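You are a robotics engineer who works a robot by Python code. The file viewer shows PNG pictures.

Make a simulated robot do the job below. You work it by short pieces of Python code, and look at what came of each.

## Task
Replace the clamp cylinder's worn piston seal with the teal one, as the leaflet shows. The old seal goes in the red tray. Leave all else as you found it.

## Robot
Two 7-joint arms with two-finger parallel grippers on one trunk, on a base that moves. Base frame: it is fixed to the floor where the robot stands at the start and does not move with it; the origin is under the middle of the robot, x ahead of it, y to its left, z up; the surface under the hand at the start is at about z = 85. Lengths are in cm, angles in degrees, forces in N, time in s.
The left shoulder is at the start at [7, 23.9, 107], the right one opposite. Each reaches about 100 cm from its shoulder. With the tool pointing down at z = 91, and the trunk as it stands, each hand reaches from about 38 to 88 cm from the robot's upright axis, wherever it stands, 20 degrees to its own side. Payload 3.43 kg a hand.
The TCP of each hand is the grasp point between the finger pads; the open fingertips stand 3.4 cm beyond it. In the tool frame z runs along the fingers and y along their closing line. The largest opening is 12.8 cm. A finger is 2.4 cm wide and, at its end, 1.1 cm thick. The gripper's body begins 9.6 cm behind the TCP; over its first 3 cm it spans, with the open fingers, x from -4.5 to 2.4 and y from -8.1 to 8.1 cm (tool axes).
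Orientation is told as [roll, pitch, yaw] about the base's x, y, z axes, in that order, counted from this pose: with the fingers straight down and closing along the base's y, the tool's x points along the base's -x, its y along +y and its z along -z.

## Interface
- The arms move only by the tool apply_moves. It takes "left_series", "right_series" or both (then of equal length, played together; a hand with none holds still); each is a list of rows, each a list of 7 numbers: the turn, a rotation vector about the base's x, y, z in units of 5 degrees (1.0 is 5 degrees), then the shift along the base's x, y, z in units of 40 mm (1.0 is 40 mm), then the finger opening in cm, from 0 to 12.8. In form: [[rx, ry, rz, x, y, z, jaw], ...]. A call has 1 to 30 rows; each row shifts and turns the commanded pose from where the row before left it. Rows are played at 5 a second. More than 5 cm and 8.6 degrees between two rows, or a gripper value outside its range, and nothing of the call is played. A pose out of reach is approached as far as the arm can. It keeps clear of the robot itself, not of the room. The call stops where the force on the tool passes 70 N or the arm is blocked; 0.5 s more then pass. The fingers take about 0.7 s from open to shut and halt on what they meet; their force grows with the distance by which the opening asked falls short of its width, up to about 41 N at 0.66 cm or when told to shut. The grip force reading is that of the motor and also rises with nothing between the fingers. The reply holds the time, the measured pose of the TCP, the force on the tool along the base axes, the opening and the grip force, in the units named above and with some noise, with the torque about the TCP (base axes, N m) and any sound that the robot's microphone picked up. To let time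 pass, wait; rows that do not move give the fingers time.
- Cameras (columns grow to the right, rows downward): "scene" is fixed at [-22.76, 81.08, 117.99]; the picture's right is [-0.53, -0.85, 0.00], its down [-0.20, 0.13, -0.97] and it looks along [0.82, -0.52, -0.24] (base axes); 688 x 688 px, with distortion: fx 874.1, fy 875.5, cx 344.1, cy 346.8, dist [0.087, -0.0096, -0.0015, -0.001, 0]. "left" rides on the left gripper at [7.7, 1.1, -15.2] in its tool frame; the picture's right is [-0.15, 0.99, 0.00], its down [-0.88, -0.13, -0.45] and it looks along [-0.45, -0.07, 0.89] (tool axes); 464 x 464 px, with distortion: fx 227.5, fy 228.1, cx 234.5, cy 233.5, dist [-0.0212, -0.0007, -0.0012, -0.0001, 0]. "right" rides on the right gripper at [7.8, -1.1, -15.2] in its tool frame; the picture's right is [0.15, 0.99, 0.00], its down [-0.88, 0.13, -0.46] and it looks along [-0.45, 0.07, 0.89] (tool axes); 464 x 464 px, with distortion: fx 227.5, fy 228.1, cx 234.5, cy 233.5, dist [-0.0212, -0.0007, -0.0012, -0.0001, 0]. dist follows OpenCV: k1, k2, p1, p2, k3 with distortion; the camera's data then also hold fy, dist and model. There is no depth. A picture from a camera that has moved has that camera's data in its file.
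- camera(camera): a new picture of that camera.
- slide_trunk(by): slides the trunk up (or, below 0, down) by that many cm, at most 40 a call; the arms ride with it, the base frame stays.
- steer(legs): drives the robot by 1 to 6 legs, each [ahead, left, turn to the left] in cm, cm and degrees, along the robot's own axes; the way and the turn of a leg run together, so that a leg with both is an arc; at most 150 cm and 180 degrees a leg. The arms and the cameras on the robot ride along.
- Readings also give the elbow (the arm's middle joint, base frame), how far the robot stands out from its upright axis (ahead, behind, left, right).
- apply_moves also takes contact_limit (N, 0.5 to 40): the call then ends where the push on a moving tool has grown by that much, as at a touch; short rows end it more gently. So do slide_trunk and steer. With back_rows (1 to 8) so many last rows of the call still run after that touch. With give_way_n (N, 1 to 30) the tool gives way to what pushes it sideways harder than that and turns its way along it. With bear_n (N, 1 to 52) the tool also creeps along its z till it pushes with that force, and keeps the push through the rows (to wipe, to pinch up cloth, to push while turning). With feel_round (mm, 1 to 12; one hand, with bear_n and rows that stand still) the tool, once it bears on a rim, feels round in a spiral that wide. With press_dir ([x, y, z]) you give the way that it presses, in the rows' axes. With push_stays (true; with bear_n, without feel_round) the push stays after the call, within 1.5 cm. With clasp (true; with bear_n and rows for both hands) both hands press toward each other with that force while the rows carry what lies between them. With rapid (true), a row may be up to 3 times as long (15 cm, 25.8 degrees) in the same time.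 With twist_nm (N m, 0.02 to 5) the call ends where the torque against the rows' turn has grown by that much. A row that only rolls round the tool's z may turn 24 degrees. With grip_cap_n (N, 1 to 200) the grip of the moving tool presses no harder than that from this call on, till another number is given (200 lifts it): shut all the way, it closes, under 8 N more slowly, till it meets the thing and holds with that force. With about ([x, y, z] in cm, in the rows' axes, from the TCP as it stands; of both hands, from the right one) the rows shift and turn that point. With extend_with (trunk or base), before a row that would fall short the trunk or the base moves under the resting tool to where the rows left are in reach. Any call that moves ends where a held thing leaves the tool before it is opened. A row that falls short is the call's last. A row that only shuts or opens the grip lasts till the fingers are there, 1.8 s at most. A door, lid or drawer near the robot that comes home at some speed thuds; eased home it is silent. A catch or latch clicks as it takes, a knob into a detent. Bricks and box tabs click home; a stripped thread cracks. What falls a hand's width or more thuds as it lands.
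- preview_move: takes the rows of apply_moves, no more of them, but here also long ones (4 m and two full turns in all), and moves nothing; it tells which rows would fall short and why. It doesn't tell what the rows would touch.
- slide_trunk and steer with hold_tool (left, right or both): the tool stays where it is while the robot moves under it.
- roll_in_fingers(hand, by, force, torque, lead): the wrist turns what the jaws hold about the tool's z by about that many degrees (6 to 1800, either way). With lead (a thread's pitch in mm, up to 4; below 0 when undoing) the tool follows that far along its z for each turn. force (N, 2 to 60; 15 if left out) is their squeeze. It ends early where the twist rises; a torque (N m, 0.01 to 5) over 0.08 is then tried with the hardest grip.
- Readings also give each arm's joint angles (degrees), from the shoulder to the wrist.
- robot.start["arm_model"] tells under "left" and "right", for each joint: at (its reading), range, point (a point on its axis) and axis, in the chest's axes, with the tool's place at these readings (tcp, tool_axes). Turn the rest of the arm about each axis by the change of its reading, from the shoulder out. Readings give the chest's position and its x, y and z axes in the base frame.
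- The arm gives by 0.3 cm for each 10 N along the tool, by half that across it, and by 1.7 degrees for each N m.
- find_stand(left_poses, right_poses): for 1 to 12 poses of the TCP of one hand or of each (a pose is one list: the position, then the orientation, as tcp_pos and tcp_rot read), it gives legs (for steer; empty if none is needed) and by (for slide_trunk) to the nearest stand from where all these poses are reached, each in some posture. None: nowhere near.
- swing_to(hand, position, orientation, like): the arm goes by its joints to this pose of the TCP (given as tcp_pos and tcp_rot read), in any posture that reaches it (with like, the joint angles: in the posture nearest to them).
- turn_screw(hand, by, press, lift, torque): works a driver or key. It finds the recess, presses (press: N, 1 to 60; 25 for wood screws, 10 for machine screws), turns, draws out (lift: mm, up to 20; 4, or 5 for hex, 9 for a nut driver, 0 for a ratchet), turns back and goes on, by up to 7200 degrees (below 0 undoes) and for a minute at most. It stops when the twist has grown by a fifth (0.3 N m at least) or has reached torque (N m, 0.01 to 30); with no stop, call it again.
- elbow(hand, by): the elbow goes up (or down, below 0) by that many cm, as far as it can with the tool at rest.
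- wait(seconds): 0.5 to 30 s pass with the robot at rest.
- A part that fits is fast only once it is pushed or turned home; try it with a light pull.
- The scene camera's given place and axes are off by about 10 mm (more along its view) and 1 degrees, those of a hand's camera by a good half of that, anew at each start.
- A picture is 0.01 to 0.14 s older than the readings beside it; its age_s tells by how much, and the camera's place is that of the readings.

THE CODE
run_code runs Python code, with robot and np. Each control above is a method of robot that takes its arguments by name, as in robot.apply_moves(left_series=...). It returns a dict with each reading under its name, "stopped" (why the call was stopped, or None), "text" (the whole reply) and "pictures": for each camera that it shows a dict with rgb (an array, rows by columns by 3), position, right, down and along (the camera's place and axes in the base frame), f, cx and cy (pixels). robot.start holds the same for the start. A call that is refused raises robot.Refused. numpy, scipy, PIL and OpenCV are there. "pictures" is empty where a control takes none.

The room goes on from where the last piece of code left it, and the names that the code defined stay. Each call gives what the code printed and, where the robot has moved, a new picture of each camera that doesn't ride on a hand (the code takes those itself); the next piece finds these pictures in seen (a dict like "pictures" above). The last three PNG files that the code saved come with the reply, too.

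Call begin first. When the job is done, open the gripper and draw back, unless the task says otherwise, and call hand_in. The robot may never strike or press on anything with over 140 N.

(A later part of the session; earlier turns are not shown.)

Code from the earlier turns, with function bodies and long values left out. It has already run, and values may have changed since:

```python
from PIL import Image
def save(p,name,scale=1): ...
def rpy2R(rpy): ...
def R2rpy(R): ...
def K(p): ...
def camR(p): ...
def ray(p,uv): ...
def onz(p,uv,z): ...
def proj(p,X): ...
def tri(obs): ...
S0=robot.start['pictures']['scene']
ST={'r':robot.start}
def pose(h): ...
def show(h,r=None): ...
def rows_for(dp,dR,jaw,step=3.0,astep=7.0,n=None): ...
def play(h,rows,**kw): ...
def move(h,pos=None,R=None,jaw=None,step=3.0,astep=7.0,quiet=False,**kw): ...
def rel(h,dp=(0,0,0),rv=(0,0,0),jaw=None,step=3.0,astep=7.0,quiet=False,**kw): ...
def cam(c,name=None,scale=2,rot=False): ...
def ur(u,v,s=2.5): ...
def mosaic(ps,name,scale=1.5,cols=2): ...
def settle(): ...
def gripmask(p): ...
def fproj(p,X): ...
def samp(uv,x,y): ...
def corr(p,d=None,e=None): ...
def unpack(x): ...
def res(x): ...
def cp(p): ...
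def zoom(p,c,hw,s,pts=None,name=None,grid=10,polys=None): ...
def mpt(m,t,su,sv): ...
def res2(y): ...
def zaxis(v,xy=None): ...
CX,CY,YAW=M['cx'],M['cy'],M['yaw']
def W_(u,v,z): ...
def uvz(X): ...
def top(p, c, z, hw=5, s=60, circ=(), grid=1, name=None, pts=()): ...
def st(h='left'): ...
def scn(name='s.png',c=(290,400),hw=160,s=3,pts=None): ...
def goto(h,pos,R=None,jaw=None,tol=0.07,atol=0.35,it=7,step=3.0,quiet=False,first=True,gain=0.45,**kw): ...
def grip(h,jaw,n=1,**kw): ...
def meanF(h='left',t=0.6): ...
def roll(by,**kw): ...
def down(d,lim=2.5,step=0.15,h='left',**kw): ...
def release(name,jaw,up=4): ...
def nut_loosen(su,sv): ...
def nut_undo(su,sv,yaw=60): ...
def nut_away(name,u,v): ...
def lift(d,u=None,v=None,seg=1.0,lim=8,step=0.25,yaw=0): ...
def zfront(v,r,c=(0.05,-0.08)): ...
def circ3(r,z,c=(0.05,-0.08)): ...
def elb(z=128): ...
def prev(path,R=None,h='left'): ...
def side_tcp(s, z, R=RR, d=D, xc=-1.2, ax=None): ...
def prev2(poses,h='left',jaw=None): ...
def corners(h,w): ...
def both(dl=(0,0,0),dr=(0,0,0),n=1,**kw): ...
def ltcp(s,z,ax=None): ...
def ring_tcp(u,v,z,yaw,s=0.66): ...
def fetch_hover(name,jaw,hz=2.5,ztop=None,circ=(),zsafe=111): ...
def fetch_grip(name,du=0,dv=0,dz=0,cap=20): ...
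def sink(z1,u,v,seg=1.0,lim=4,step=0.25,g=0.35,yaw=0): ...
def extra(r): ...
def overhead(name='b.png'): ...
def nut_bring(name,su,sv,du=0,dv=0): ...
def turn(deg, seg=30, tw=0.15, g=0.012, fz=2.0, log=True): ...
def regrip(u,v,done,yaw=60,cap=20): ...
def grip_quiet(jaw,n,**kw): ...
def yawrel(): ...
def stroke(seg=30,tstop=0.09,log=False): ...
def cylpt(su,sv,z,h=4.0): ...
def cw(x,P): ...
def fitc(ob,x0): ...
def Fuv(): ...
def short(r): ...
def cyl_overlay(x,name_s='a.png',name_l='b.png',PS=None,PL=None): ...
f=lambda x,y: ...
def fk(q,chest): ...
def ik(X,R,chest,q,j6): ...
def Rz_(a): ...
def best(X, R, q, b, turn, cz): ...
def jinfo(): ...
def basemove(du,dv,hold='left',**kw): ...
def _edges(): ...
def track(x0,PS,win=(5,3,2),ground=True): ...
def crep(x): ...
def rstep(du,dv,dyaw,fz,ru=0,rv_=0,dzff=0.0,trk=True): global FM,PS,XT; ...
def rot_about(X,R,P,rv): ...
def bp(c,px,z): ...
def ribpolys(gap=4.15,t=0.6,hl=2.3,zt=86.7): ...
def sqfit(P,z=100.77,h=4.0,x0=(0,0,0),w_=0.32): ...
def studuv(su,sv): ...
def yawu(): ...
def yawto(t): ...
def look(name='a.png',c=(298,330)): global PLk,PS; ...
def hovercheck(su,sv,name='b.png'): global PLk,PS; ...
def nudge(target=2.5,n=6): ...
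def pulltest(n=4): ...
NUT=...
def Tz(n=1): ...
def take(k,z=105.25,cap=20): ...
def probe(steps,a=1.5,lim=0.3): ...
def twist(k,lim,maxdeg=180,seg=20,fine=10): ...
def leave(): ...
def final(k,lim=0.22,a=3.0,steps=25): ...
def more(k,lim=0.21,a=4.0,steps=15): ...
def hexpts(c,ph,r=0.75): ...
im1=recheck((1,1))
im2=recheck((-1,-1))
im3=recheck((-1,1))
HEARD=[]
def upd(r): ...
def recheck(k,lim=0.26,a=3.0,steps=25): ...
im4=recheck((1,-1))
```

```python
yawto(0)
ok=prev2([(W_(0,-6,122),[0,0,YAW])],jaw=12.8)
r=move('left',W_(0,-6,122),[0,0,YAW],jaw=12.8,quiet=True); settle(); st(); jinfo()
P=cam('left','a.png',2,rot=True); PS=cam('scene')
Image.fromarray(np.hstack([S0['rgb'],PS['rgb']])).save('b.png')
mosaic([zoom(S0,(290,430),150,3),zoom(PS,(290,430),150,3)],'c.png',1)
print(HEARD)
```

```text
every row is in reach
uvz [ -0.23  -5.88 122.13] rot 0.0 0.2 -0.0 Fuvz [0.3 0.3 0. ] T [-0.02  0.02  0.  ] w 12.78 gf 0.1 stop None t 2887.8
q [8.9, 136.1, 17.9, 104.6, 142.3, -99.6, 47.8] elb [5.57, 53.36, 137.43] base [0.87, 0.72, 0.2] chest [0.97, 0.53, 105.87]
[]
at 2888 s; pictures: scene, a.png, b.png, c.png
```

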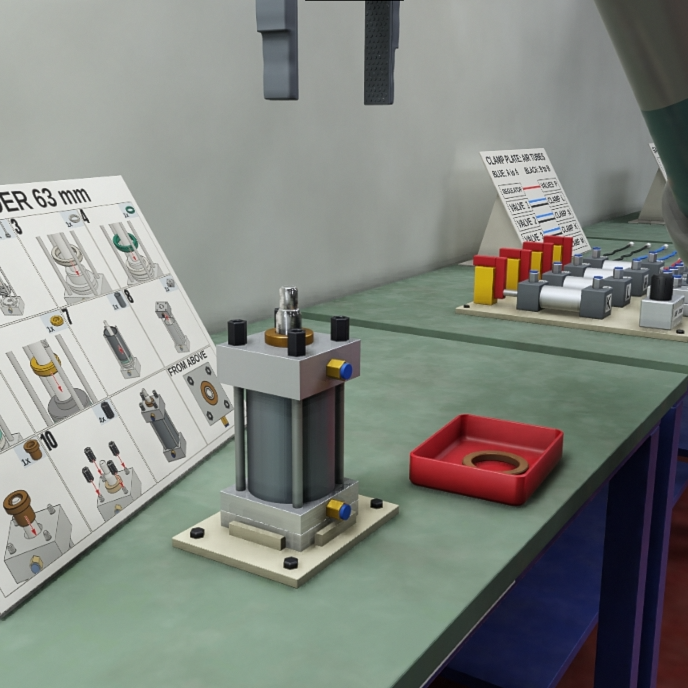

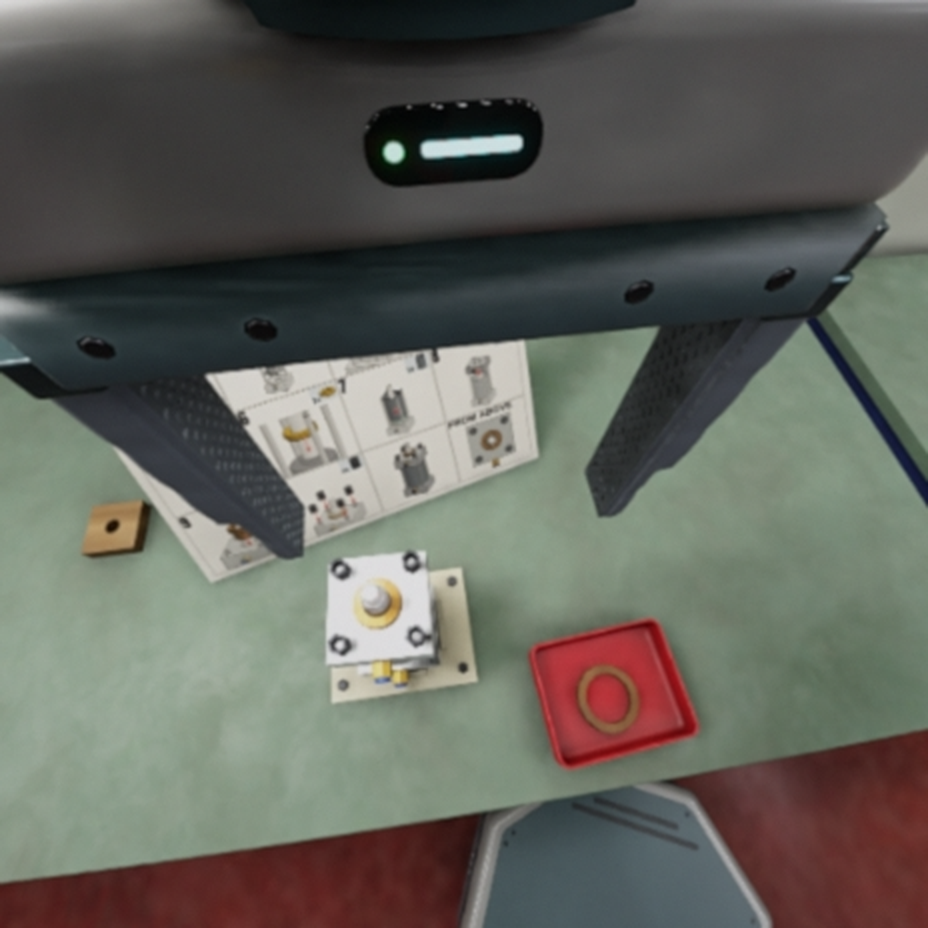

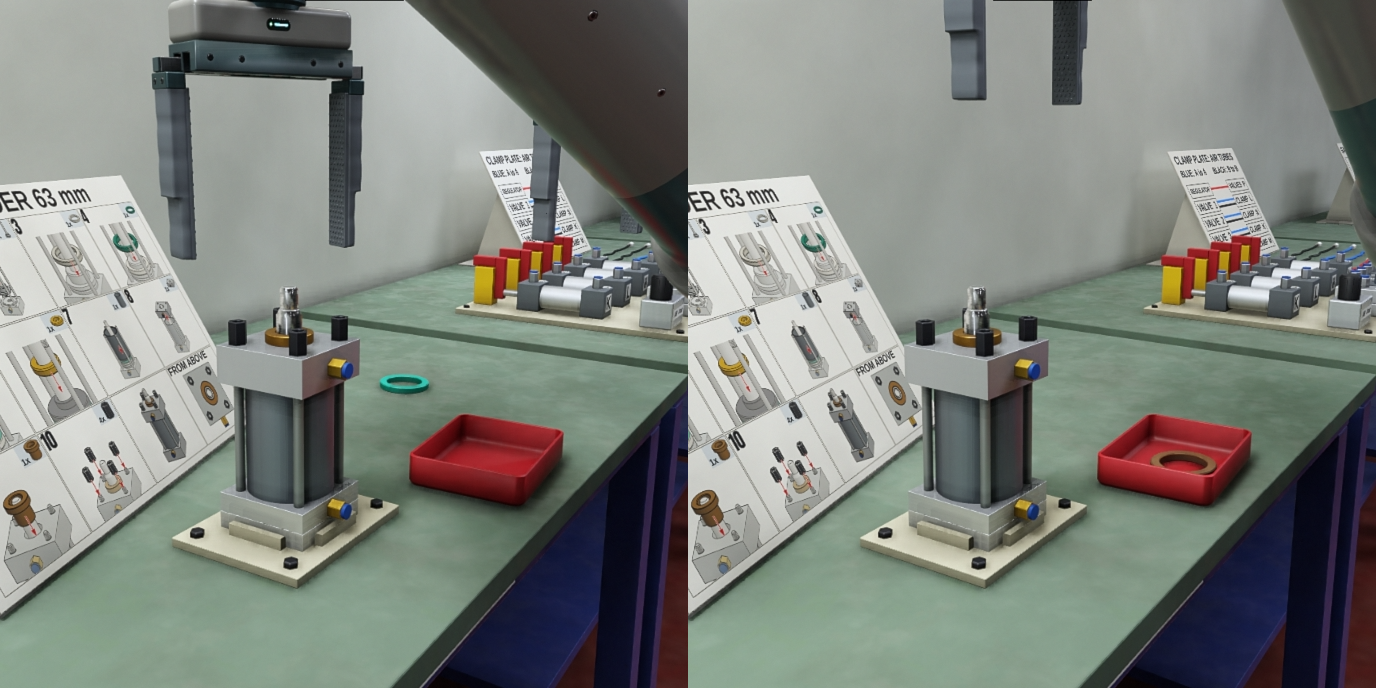

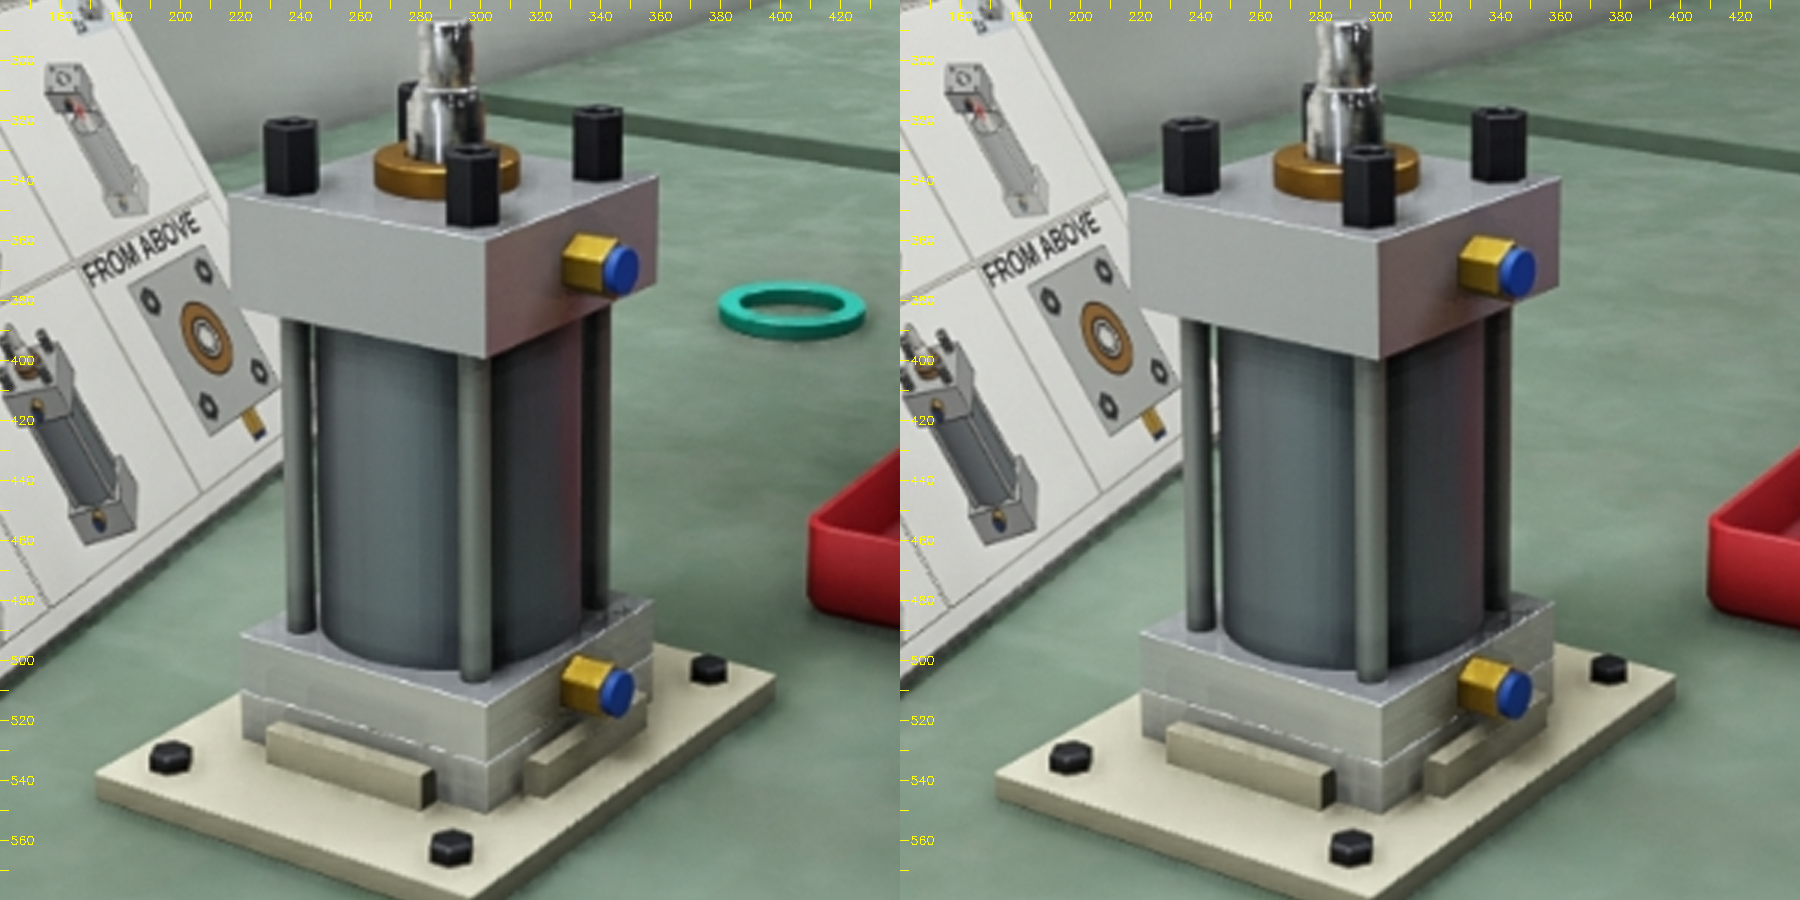

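```python
if prev2([(W_(-9,-6,124),[0,0,YAW])],jaw=12.8):
    r=move('left',W_(-9,-6,124),[0,0,YAW],jaw=12.8,quiet=True)
grip('right',12.8,2); settle(); st(); print(HEARD)
```

```text
every row is in reach
uvz [-22.38 -75.15 114.96] rot -0.4 0.1 -24.6 Fuvz [-0.3 -1.1 -0.4] T [-0.01  0.02 -0.03] w 12.78 gf 0.1 stop None t 2890.6
uvz [ -8.96  -6.03 123.97] rot -0.1 -0.1 -0.0 Fuvz [ 0.1 -0.2  0.5] T [ 0.03 -0.01 -0.01] w 12.78 gf 0.1 stop None t 2891.1
[]
at 2891 s; pictures: scene
```

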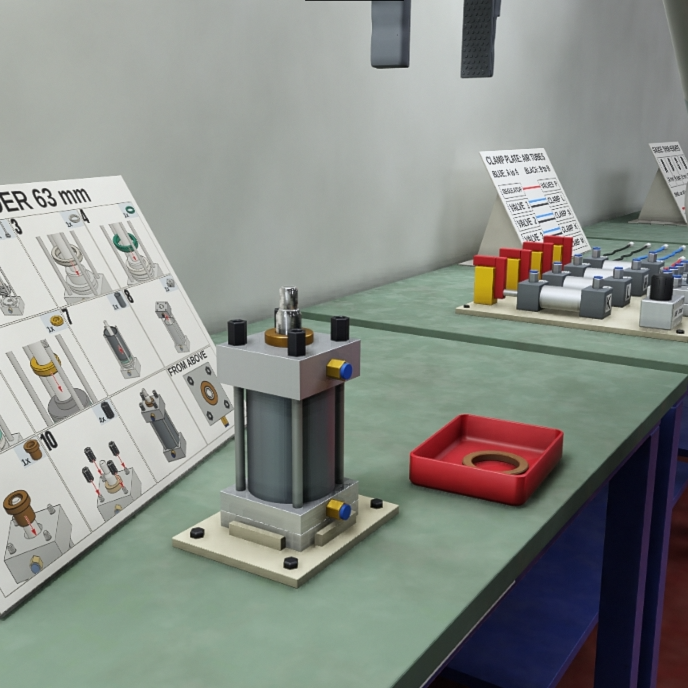

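Request:
hand_in()

```text
Handed in.
```

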